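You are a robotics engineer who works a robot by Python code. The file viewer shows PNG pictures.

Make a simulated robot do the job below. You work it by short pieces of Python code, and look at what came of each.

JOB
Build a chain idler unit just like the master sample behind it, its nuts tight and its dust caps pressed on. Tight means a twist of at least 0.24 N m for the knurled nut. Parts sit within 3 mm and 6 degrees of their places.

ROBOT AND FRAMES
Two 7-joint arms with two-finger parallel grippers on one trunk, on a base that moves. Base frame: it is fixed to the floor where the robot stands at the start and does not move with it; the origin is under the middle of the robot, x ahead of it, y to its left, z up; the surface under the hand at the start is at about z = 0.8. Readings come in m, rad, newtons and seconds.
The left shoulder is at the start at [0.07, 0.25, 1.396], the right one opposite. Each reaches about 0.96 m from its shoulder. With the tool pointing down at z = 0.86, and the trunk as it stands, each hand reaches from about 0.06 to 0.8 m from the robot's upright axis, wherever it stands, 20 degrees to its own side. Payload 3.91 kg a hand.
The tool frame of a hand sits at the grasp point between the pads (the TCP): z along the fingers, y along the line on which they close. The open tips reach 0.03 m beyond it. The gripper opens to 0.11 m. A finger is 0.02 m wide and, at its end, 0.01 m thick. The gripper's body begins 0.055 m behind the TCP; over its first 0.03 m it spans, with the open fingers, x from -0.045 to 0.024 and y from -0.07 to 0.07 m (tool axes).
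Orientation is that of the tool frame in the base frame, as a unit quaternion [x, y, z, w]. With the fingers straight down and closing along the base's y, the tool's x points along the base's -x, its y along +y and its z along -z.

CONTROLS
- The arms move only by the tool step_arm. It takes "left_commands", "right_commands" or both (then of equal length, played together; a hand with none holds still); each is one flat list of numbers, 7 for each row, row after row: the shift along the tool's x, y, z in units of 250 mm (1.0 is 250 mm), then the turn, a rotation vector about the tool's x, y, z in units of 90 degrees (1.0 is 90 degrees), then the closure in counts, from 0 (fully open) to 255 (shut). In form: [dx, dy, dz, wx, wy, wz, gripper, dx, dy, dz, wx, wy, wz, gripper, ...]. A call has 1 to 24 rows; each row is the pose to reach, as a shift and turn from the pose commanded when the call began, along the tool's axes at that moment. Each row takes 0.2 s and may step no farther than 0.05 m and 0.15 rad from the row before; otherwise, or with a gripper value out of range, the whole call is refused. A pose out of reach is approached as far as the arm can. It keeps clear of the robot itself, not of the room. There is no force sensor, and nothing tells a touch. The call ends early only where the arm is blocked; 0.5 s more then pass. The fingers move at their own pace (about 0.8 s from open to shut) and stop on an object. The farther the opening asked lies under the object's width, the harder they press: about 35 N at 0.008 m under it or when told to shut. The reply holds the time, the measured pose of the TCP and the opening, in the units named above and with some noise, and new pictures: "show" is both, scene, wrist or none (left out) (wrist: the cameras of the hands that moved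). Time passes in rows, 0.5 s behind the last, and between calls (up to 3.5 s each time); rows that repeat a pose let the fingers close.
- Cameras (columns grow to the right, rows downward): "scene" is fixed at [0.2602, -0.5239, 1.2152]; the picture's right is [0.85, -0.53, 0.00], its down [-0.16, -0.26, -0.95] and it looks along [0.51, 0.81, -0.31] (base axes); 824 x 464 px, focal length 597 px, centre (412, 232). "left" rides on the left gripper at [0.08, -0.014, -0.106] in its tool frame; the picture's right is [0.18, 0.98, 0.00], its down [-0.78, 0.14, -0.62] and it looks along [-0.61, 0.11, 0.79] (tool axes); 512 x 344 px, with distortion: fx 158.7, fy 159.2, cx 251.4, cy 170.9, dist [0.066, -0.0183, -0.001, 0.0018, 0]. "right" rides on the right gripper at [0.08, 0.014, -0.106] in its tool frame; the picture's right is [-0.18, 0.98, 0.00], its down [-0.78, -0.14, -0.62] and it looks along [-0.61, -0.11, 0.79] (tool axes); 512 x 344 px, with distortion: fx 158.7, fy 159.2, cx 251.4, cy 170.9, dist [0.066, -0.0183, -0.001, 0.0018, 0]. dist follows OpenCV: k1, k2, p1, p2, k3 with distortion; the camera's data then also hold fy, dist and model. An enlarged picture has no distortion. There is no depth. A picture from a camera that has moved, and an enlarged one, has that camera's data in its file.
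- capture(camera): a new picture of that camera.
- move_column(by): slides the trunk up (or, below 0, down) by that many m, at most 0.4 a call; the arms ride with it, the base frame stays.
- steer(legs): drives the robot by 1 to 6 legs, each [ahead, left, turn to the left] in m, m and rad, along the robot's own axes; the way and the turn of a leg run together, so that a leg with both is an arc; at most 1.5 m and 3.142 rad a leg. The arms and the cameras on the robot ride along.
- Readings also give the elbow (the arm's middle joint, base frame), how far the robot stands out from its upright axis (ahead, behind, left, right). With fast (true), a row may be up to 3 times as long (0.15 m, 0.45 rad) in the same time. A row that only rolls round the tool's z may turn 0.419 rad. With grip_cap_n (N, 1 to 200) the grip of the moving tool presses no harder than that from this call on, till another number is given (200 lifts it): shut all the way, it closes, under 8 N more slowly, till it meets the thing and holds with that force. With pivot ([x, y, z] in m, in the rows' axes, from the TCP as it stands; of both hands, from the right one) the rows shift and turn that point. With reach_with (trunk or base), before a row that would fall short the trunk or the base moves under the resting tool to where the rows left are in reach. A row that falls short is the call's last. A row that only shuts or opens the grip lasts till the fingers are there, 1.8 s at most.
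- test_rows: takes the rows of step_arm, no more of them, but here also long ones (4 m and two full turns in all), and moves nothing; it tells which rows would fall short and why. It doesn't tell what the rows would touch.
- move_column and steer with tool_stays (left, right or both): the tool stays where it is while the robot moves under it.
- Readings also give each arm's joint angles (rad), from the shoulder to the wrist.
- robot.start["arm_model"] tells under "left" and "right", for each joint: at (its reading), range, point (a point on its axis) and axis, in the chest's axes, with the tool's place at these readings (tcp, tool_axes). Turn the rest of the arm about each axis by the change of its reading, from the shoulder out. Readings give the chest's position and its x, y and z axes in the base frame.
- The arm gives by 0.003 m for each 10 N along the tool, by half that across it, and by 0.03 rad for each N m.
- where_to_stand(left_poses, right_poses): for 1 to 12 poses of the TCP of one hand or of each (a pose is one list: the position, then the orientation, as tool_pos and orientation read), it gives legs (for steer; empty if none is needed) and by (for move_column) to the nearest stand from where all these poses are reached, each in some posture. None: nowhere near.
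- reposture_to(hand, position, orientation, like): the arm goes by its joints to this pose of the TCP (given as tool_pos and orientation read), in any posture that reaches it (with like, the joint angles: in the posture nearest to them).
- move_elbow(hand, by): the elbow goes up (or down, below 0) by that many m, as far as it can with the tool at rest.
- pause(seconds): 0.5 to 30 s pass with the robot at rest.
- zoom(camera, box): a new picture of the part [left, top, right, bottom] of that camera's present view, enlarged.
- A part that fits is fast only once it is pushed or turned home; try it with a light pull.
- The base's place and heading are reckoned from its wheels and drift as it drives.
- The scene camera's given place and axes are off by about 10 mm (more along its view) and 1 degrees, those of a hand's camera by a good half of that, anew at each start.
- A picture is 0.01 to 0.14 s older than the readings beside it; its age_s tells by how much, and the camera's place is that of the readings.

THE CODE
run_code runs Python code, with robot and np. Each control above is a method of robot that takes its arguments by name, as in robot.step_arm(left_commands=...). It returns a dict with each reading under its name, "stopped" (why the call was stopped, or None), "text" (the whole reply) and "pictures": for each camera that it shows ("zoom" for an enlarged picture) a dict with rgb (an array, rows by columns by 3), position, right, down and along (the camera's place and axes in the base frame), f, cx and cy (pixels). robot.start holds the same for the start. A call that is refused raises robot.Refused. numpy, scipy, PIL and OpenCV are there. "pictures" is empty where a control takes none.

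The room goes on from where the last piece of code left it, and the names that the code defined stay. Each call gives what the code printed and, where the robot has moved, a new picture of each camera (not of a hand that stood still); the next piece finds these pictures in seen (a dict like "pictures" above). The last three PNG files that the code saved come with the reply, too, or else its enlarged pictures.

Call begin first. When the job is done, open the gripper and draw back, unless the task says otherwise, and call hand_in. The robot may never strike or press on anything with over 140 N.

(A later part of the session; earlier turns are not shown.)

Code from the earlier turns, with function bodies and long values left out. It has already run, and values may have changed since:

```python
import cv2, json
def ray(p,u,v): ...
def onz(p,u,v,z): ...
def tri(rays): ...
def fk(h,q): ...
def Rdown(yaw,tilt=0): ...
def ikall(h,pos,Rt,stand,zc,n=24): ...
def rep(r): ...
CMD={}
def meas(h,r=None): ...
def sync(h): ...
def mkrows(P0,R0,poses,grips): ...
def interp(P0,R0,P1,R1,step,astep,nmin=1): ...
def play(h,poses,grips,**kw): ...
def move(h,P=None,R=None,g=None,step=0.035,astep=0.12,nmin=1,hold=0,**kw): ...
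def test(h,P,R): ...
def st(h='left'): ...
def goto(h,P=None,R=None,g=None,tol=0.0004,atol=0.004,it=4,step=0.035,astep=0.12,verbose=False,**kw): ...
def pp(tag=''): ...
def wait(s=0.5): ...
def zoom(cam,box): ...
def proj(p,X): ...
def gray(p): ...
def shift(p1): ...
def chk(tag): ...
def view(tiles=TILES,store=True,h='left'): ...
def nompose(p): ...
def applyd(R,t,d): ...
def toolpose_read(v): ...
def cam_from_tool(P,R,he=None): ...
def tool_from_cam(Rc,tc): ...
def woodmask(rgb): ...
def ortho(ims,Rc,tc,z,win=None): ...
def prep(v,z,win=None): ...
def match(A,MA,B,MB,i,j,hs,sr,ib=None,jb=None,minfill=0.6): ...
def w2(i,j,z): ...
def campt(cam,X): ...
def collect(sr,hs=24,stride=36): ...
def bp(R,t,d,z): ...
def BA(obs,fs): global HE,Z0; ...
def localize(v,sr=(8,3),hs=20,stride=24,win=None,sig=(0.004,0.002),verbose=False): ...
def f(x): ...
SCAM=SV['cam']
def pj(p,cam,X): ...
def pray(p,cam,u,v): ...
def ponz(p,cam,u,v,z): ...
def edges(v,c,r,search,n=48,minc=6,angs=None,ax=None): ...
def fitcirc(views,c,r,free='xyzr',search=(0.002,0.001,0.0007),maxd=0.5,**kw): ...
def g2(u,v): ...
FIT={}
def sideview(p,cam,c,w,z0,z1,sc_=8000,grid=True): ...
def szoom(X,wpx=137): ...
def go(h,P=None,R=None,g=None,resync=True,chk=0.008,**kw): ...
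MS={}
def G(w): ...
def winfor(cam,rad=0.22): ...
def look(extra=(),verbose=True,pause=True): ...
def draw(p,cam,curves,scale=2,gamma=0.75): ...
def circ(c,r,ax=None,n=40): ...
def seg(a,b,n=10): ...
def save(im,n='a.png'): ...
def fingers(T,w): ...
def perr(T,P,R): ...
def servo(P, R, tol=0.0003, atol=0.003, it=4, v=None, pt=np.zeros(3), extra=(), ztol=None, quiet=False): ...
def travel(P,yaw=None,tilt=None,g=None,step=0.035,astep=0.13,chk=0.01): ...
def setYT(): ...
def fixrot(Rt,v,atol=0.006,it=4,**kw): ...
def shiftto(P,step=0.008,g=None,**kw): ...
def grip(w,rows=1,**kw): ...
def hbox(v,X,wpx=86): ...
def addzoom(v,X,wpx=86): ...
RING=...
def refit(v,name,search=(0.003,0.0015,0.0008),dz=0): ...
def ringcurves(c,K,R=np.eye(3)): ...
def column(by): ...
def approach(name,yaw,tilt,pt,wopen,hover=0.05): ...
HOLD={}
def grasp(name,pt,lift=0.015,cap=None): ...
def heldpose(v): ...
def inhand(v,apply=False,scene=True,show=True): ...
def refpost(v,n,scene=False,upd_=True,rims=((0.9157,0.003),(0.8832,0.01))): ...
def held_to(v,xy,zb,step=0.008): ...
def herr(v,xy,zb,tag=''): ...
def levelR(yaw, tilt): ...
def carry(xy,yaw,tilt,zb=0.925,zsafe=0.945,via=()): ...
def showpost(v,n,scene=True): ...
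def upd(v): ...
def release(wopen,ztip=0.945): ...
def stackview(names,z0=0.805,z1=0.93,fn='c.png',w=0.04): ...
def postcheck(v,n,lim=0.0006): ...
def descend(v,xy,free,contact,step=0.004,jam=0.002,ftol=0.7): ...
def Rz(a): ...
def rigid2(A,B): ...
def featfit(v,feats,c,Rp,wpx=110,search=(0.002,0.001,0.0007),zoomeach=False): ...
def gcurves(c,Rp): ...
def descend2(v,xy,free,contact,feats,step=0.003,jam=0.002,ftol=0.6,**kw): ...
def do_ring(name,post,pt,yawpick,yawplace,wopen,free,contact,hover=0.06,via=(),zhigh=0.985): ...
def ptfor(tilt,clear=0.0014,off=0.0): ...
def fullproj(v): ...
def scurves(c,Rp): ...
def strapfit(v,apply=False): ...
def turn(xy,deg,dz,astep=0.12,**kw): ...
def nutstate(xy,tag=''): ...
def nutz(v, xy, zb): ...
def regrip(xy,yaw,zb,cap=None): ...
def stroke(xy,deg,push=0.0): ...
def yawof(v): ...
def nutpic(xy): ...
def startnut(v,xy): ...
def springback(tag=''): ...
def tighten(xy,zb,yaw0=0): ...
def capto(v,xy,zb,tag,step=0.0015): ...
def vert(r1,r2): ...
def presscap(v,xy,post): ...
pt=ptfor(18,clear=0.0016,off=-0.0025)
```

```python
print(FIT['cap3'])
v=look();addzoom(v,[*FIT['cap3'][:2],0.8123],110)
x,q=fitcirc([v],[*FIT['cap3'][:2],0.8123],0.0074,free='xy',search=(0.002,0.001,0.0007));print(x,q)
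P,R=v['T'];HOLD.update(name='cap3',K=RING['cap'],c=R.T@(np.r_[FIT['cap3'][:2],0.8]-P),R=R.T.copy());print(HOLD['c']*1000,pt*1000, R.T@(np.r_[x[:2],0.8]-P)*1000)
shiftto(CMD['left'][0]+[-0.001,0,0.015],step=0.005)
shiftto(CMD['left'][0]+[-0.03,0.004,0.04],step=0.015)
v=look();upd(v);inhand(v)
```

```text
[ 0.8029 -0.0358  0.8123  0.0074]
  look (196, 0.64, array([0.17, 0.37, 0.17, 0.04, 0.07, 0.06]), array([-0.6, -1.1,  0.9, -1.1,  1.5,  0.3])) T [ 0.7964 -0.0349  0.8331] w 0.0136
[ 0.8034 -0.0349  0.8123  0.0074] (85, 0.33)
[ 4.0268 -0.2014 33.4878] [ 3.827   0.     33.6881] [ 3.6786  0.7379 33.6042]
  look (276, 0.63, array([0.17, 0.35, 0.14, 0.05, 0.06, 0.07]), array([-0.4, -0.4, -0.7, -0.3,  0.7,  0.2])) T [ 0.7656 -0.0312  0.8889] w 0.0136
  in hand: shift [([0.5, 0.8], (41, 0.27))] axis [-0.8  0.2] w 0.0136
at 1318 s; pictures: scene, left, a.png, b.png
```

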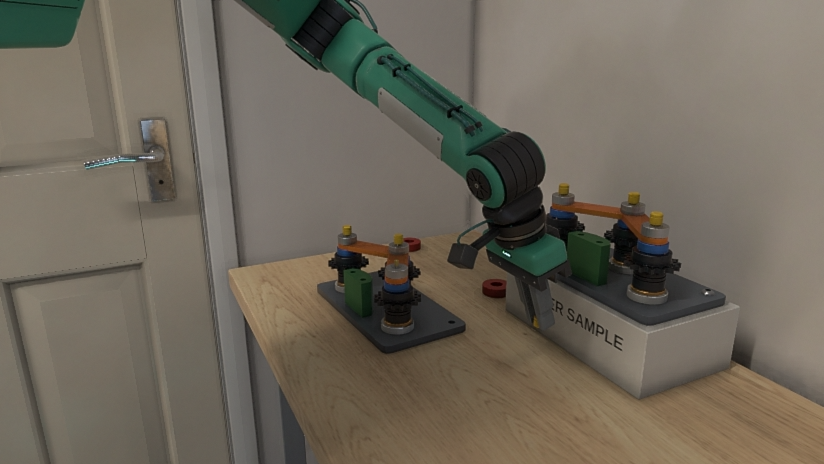

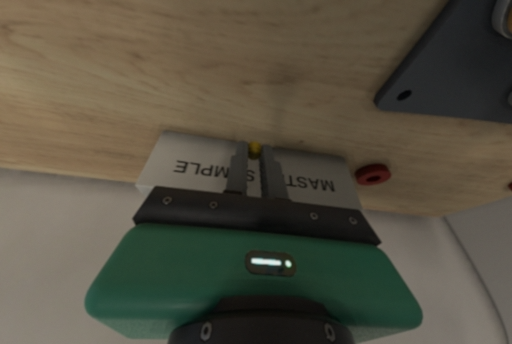

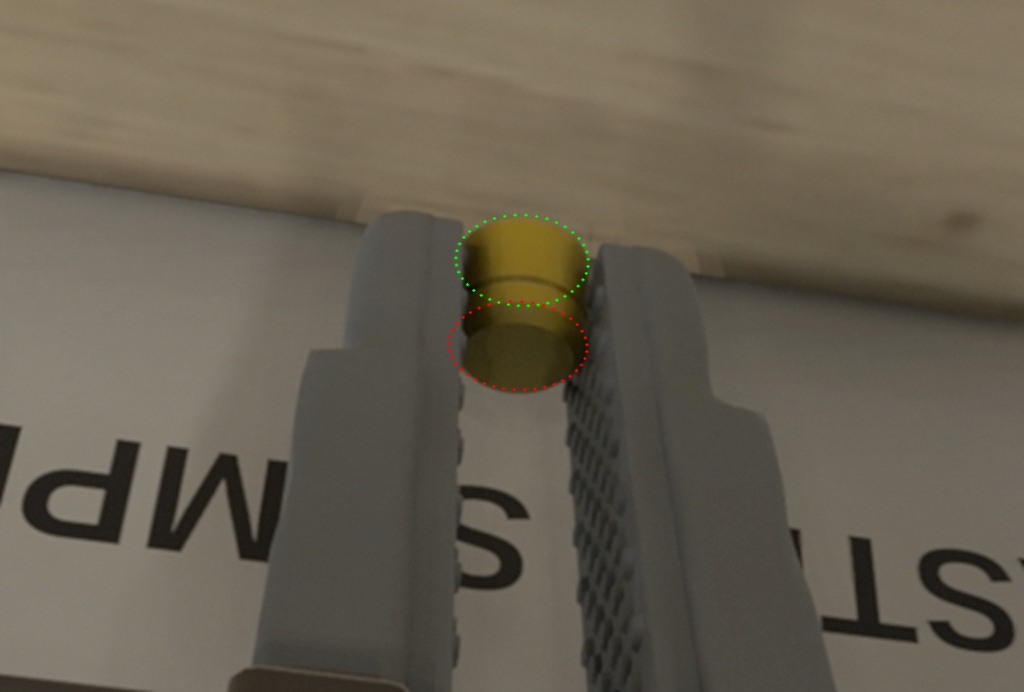

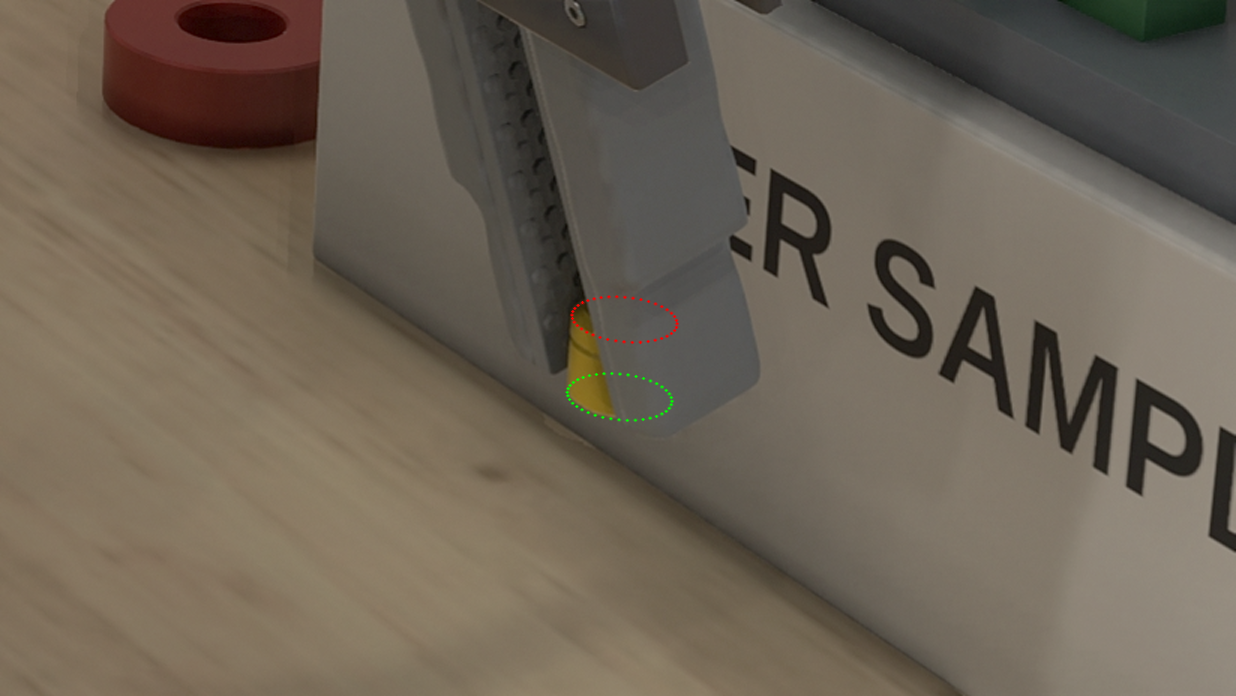

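```python
HOLD['c'][1]=0.0001
xy=FIT['P1'][:2].copy()
v=carry(xy,55,18,zb=0.926,via=[(0.72,0.04,-7)])
st();showpost(v,'P1')
```

```text
rot err [-6.6  0.6  0.2]
    zb 0.9450 part err mm [ 1.44 -0.1  -2.24] axis [-3.3 -1.1] w 0.0136 (346, 0.42)
  in hand: shift [([0.19, 0.09], (37, 0.38))] axis [-3.3 -1.1] w 0.0136
    zb 0.9260 part err mm [-1.66  0.54  1.02] axis [-3.  -1.1] w 0.0136 (330, 0.46)
left t 1325.6 pos [0.6556 0.1362 0.9594] err mm [-0.8 -0.1 -0.5] rot err [0. 0. 0.] w 0.0136 q [0.504, 1.344, -1.265, 2.164, 0.731, -1.37, 2.553] elb [0.5911, 0.4141, 1.3142] chest z 1.4081
at 1326 s; pictures: scene, left, a.png, b.png
```

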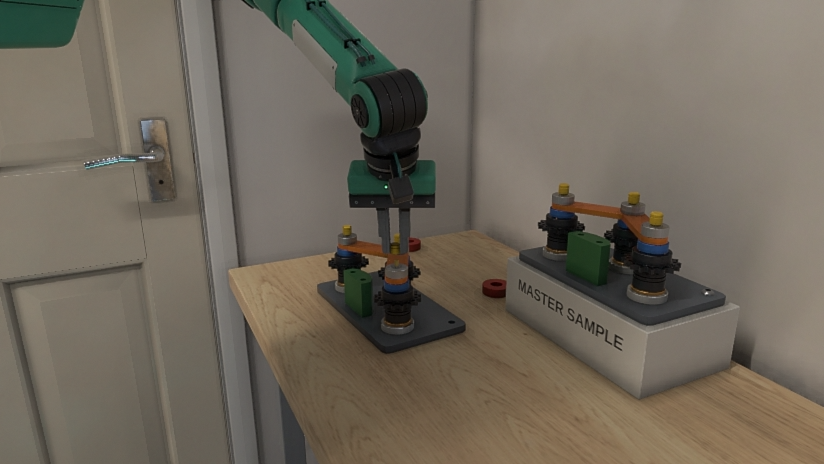

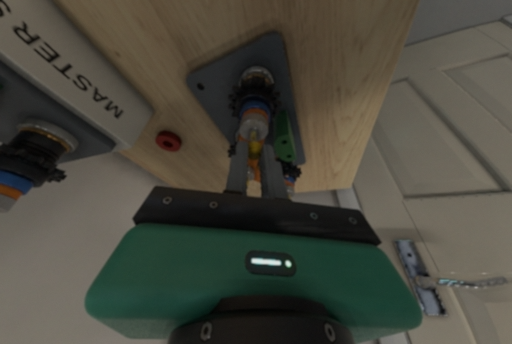

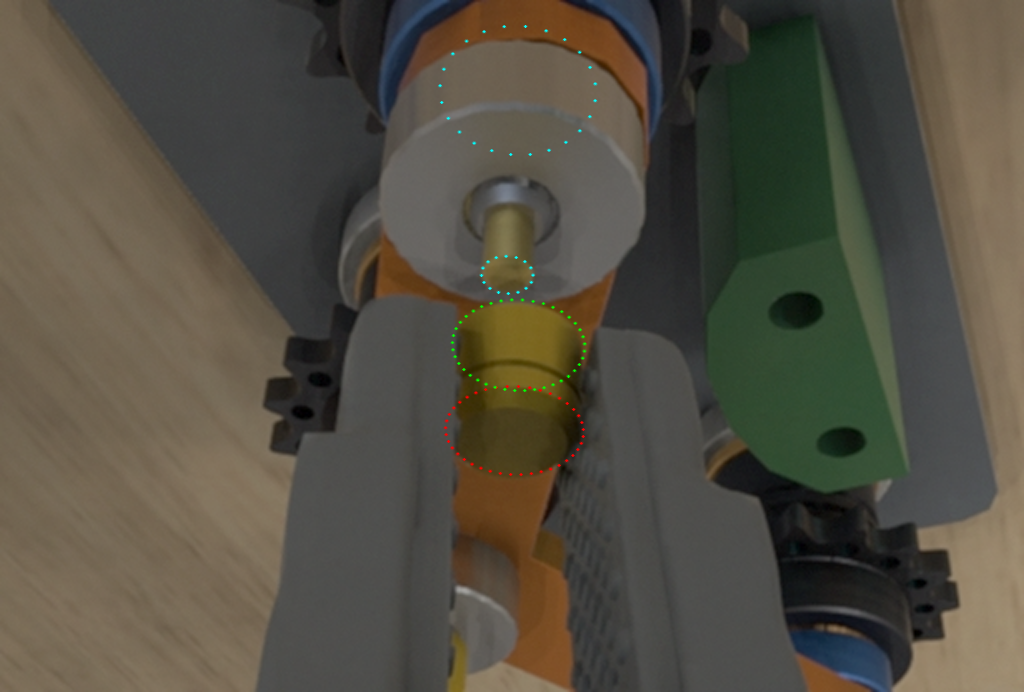

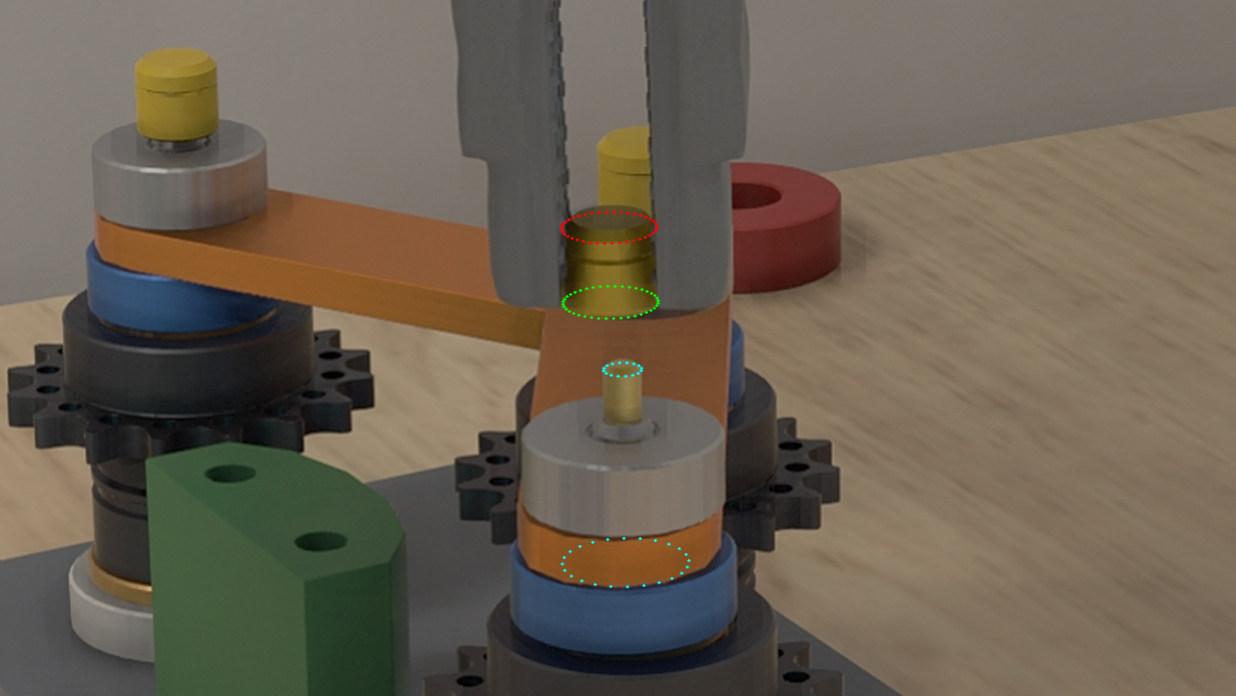

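```python
v,ok=presscap(v,xy,'P1');print(ok);st()
```

```text
free zb 0.9215 part err mm [-0.43 -0.83 -0.  ] axis [-3.1 -1.1] w 0.0136 (329, 0.43)
   free zb 0.9190 part err mm [0.26 0.25 0.66] axis [-3.1 -1.3] w 0.0136 (336, 0.45)
   in zb 0.9155 part err mm [ 0.08  0.36 -0.58] axis [-2.7 -1.2] w 0.0136 (322, 0.39)
  in hand: shift [([0.21, 0.02], (35, 0.43))] axis [-2.7 -1.2] w 0.0136
   in zb 0.9125 part err mm [-0.17  0.04 -0.22] axis [-3.  -1.2] w 0.0136 (324, 0.47)
  in hand: shift [([0.2, 0.02], (36, 0.42))] axis [-3.  -1.2] w 0.0136
   in zb 0.9095 part err mm [-0.03 -0.09 -0.35] axis [-3.  -1.1] w 0.0136 (326, 0.47)
  in hand: shift [([0.22, 0.02], (38, 0.47))] axis [-3.  -1.1] w 0.0136
   in zb 0.9070 part err mm [0.1  0.14 0.72] axis [-3.5 -1.5] w 0.0136 (321, 0.46)
  in hand: shift [([0.22, 0.02], (38, 0.47))] axis [-3.5 -1.5] w 0.0136
   press zb 0.9045 part err mm [0.08 0.04 3.1 ] axis [-5.4 -3.4] w 0.0136 (319, 0.42)
      cap bottom 0.9076, push about 10 N
   press zb 0.9015 part err mm [0.05 0.17 6.06] axis [-8.8 -9.7] w 0.0136 (318, 0.48)
      cap bottom 0.9076, push about 20 N
  in hand: shift [([0.17, -0.06], (34, 0.65))] axis [-8.8 -9.7] w 0.0136
   ease zb 0.9075 part err mm [-0.04  0.19  0.03] axis [-0.9 -2.6] w 0.0136 (315, 0.46)
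      cap bottom 0.9075, push about 0 N
   pull zb 0.9100 part err mm [-0.17  0.25 -2.37] axis [-2.8 -1.4] w 0.0136 (313, 0.46)
      cap bottom 0.9076, push about -8 N
  in hand: shift [([0.28, 0.14], (35, 0.6))] axis [-2.8 -1.4] w 0.0136
   press zb 0.9015 part err mm [-0.11  0.41  5.78] axis [ -5.3 -10.5] w 0.0136 (311, 0.43)
      cap bottom 0.9073, push about 19 N
   ease zb 0.9068 part err mm [-0.1   0.32  0.47] axis [-3.3 -5.6] w 0.0133 (310, 0.42)
      cap bottom 0.9073, push about 2 N
True
left t 1342.1 pos [0.658  0.1364 0.9406] err mm [0.2 0.5 0.8] rot err [ 0.006 -0.001  0.001] w 0.0133 q [0.527, 1.314, -1.319, 2.119, 0.709, -1.346, 2.564] elb [0.5929, 0.4064, 1.3075] chest z 1.4076
at 1342 s; pictures: scene, left, a.png, b.png
```

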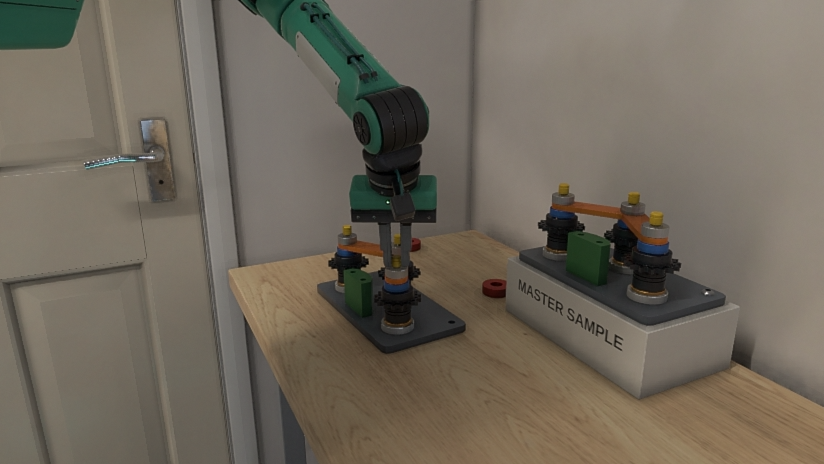

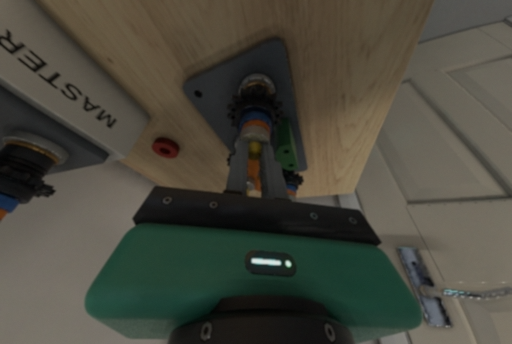

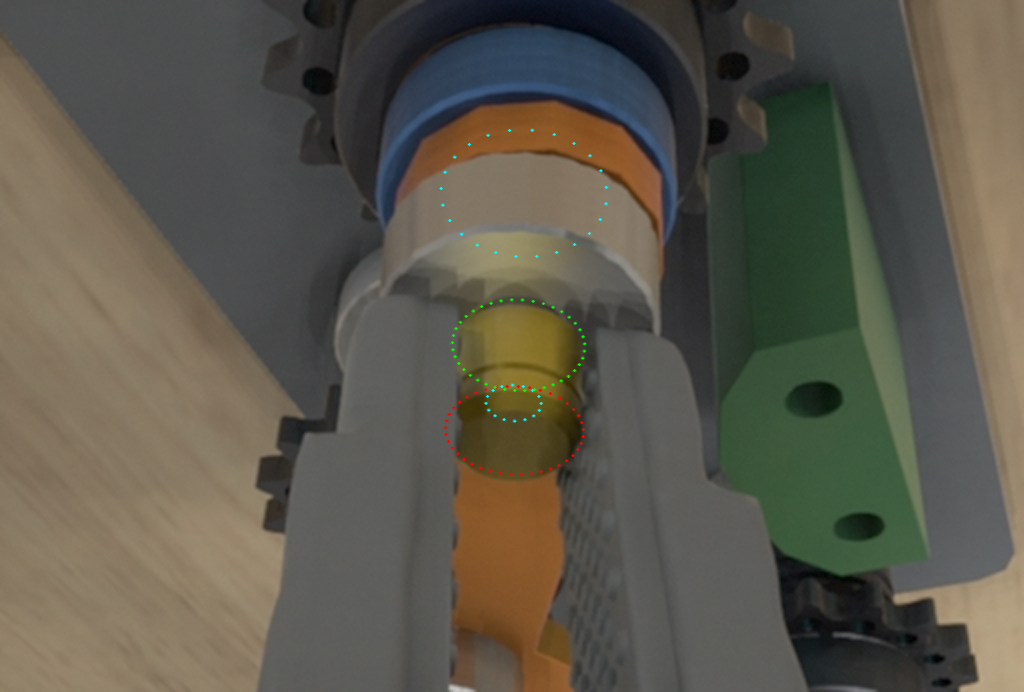

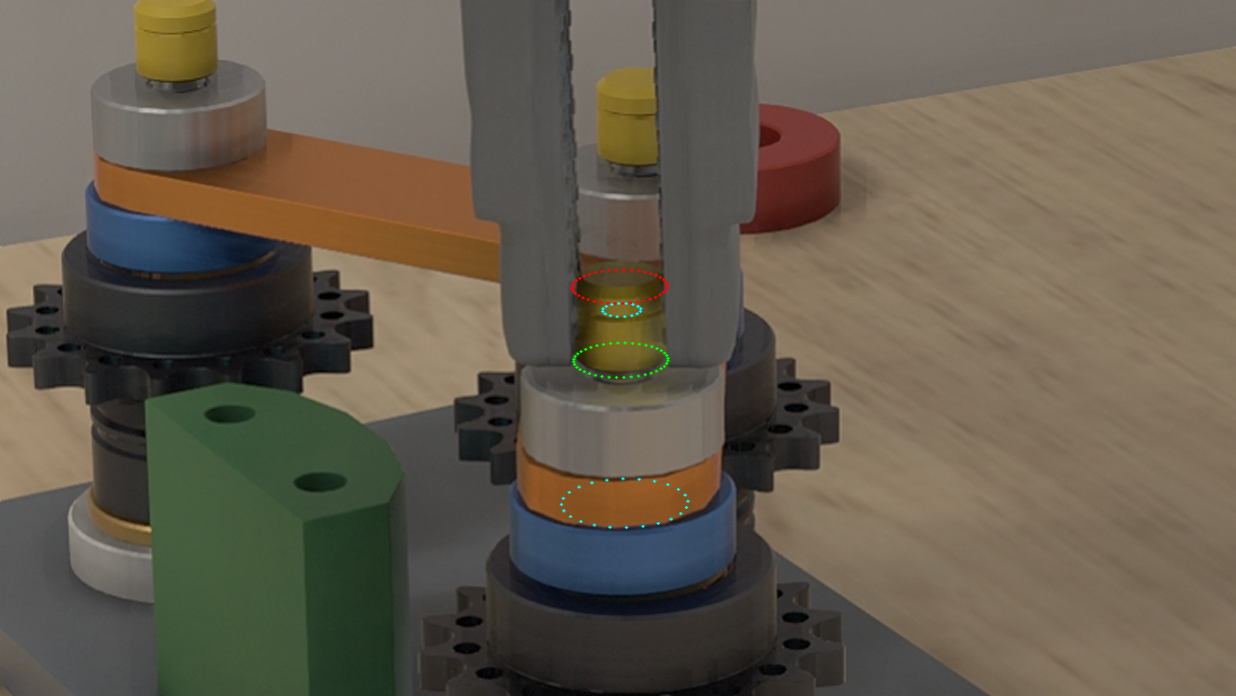

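```python
release(0.03,ztip=0.96)
travel([0.66,0.16,1.05],30,0,g=0)
st()
print(MS)
stackview(['P1','P2','P3'],z0=0.80,z1=0.93)
```

```text
left t 1347.2 pos [0.6602 0.1604 1.0488] err mm [ 0.1  0.2 -0.5] rot err [0.001 0.    0.003] w 0.1093 q [0.6, 1.665, -1.204, 2.243, 1.227, -1.058, 1.806] elb [0.5457, 0.4602, 1.4298] chest z 1.4076
{'M1': array([ 0.8712, -0.1151,  1.0085]), 'M2': array([0.8944, 0.0551, 1.0072]), 'M3': array([ 0.9339, -0.0358,  1.0072])}
at 1347 s; pictures: scene, left, c.png
```

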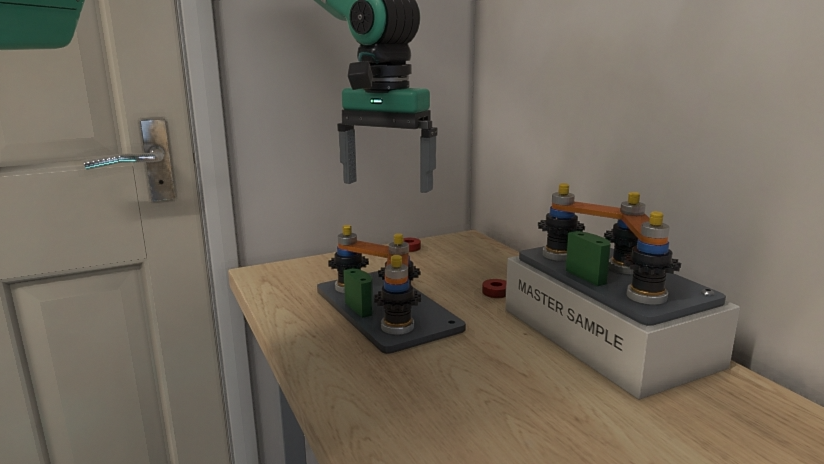

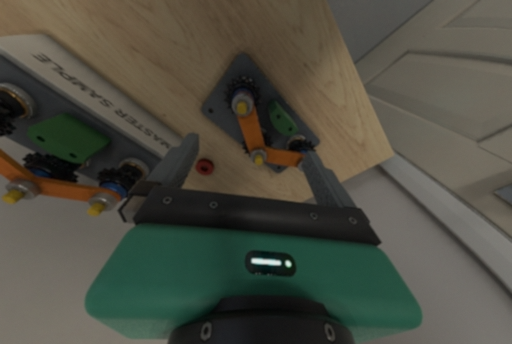

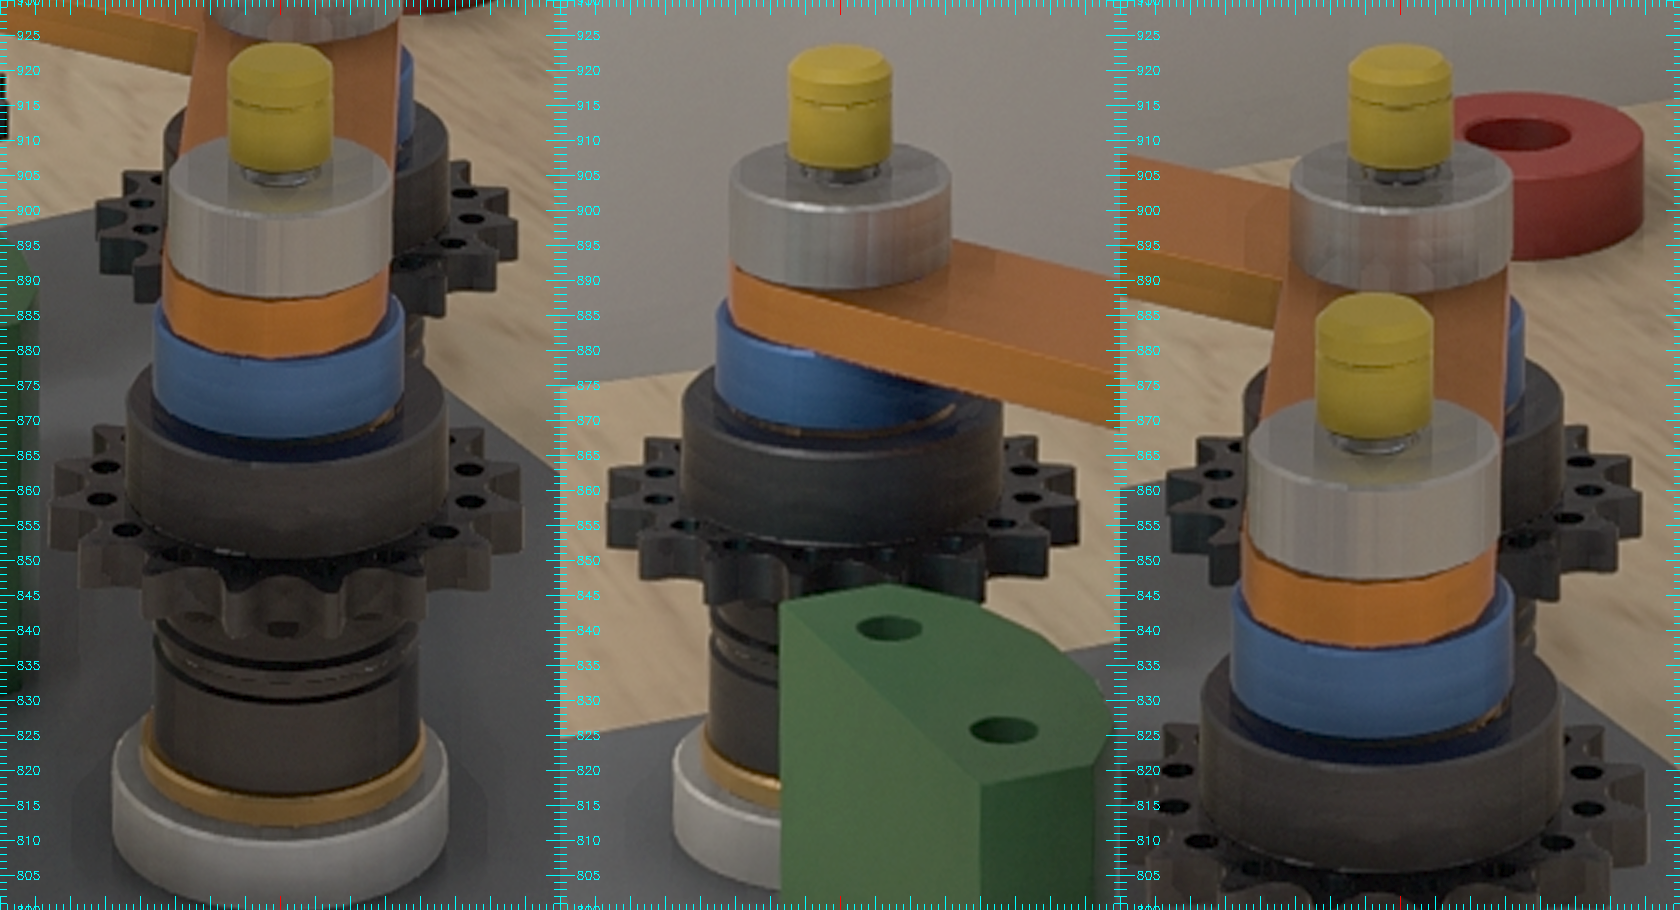

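```python
a=robot.zoom(camera='scene',box=[490,170,760,335])['pictures']['zoom']['rgb']
b=robot.zoom(camera='scene',box=[270,205,525,361])['pictures']['zoom']['rgb']
save(np.vstack([a,b]) if a.shape[1]==b.shape[1] else a,'a.png')
c=robot.zoom(camera='scene',box=[640,255,760,323])['pictures']['zoom']['rgb'];save(c,'b.png')
ims=[]
for n,dz in (('M1',0.0895),('M2',0.0895)):
    ims.append(sideview(szoom([*MS[n][:2],0.865+dz],195),SCAM,MS[n],0.04,0.80+dz,0.93+dz,sc_=7000))
ims.append(sideview(szoom([*FIT['P1'][:2],0.865],195),SCAM,FIT['P1'],0.04,0.80,0.93,sc_=7000))
h=min(i.shape[0] for i in ims);save(np.hstack([i[:h] for i in ims]),'c.png')
```

```text
at 1347 s; pictures: a.png, b.png, c.png
```

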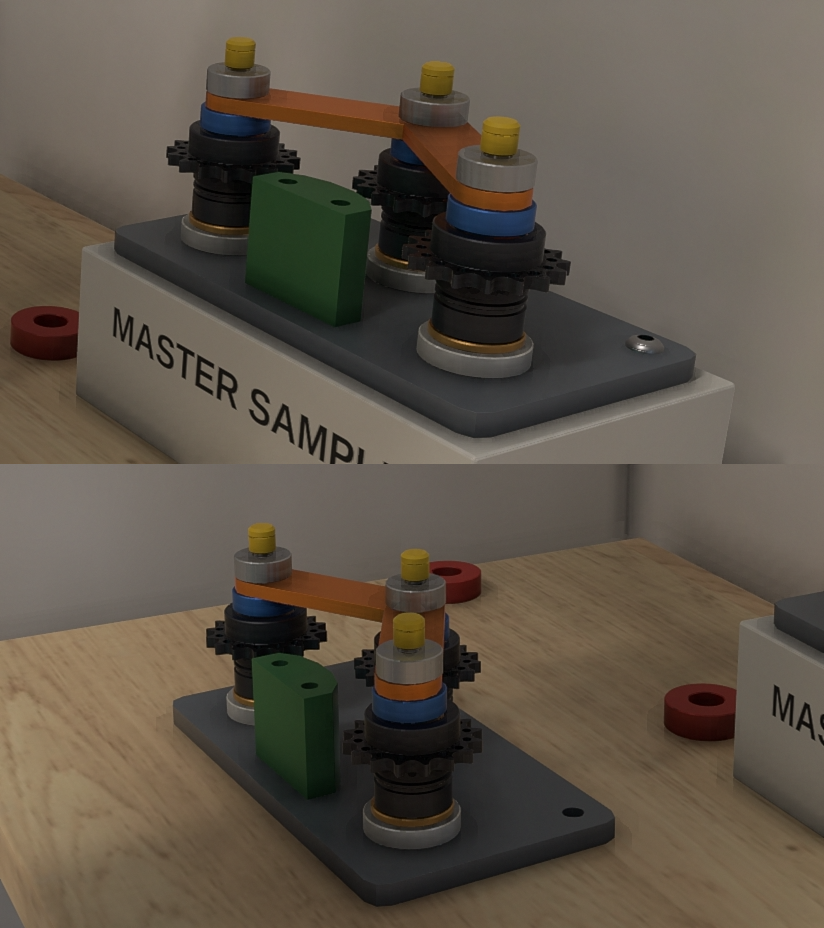

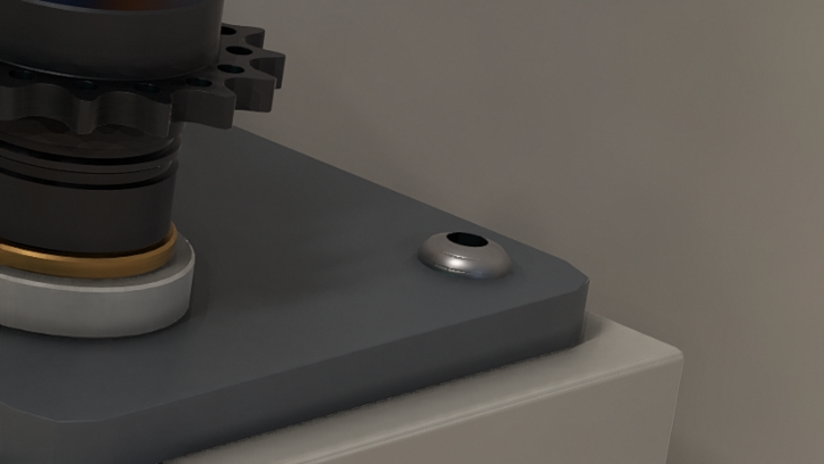

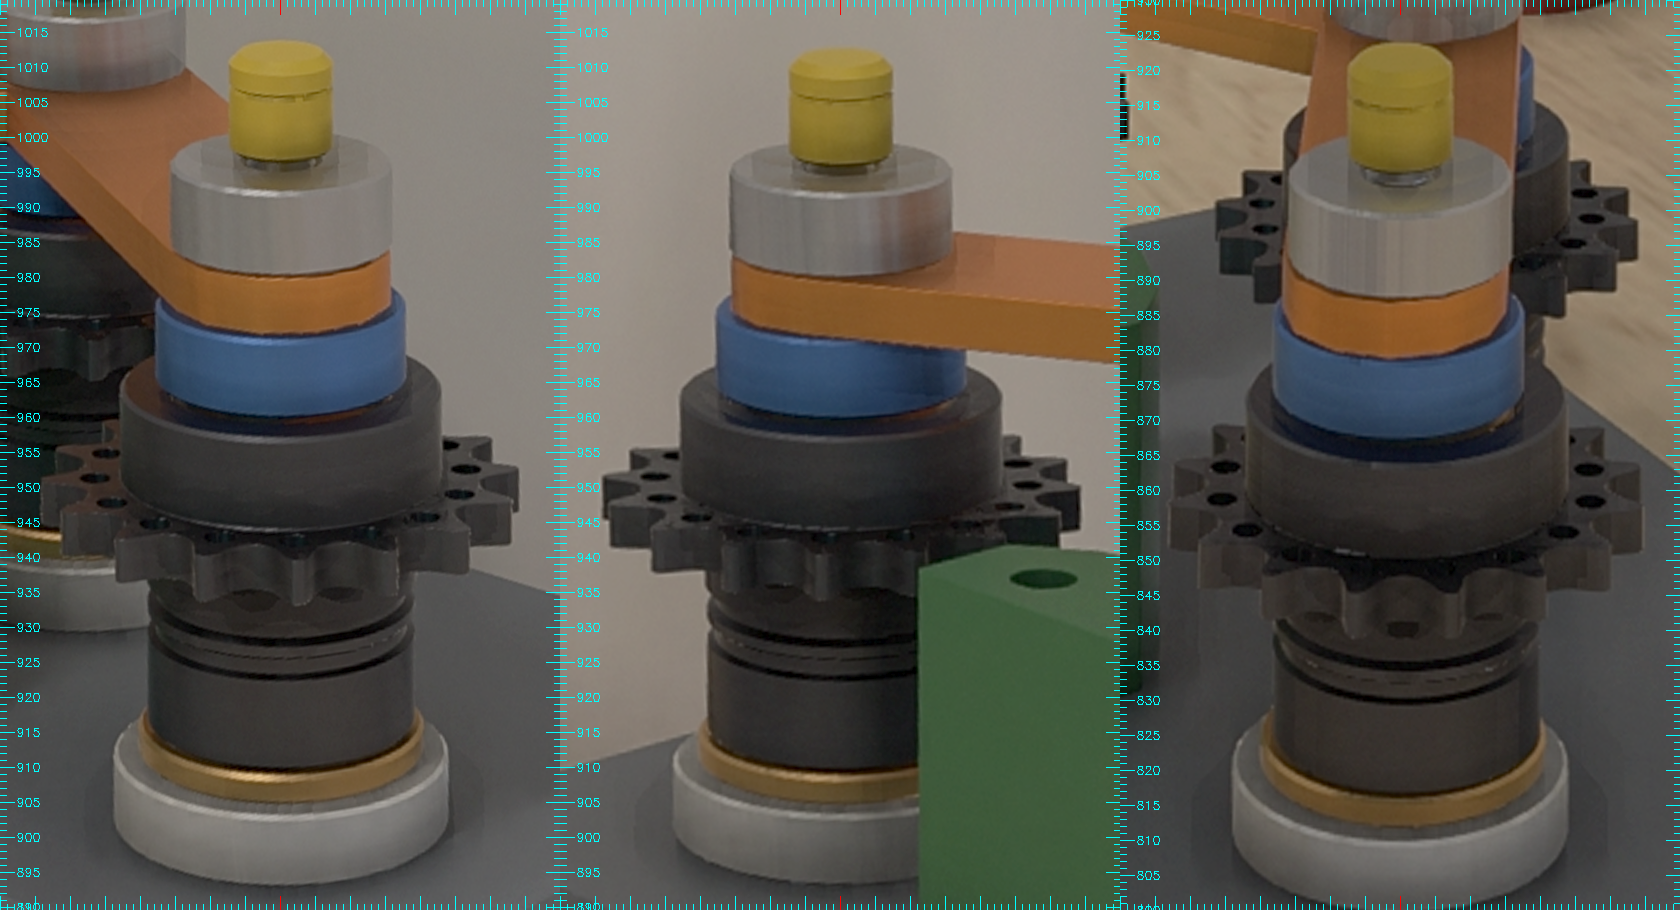

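```python
travel([0.76,0.18,1.14],0,-15,g=0)
a=robot.zoom(camera='left',box=[110,10,420,218])['pictures']['zoom']['rgb'];save(cv2.resize(a,None,fx=2,fy=2,interpolation=cv2.INTER_CUBIC),'a.png')
travel([0.66,0.2,1.12],0,0,g=0)
robot.pause(seconds=2)
st()
```

```text
left t 1350.8 pos [0.662  0.2026 1.1196] err mm [ 0.8  1.  -0.2] rot err [-0.001 -0.001 -0.001] w 0.1093 q [0.698, 1.873, -1.192, 2.297, 1.426, -1.065, 1.1] elb [0.4926, 0.4812, 1.4936] chest z 1.4091
at 1353 s; pictures: scene, left, a.png
```

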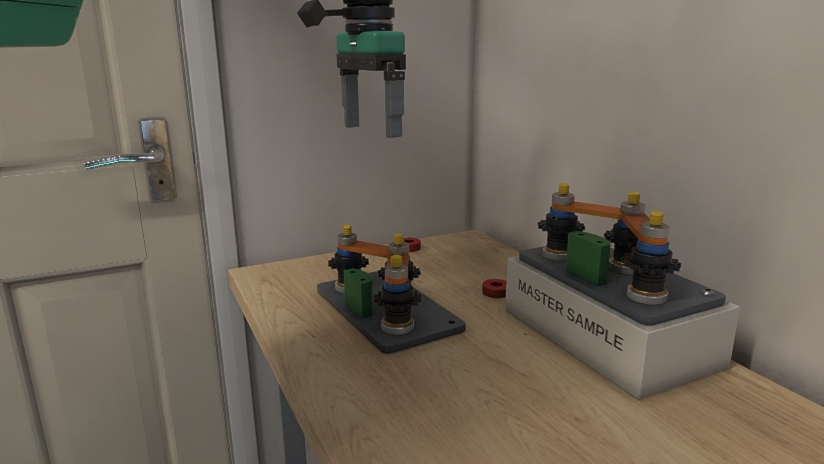

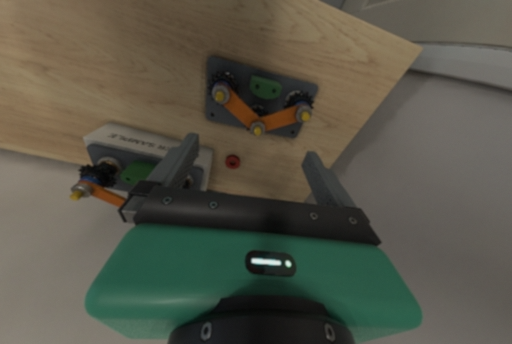

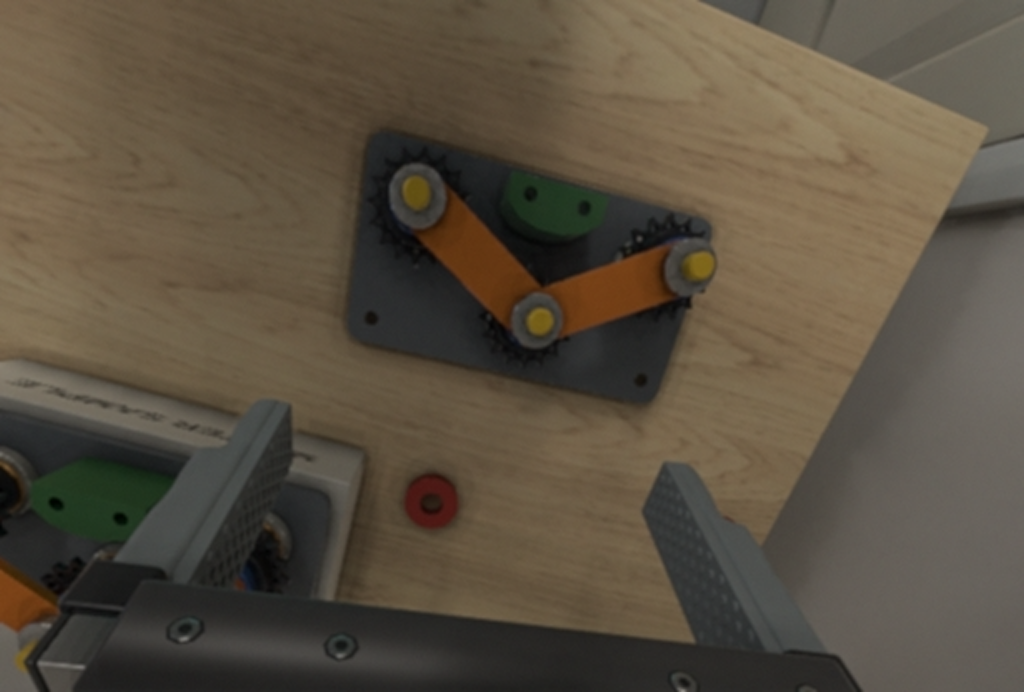

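Request:
hand_in()

```text
Handed in.
```

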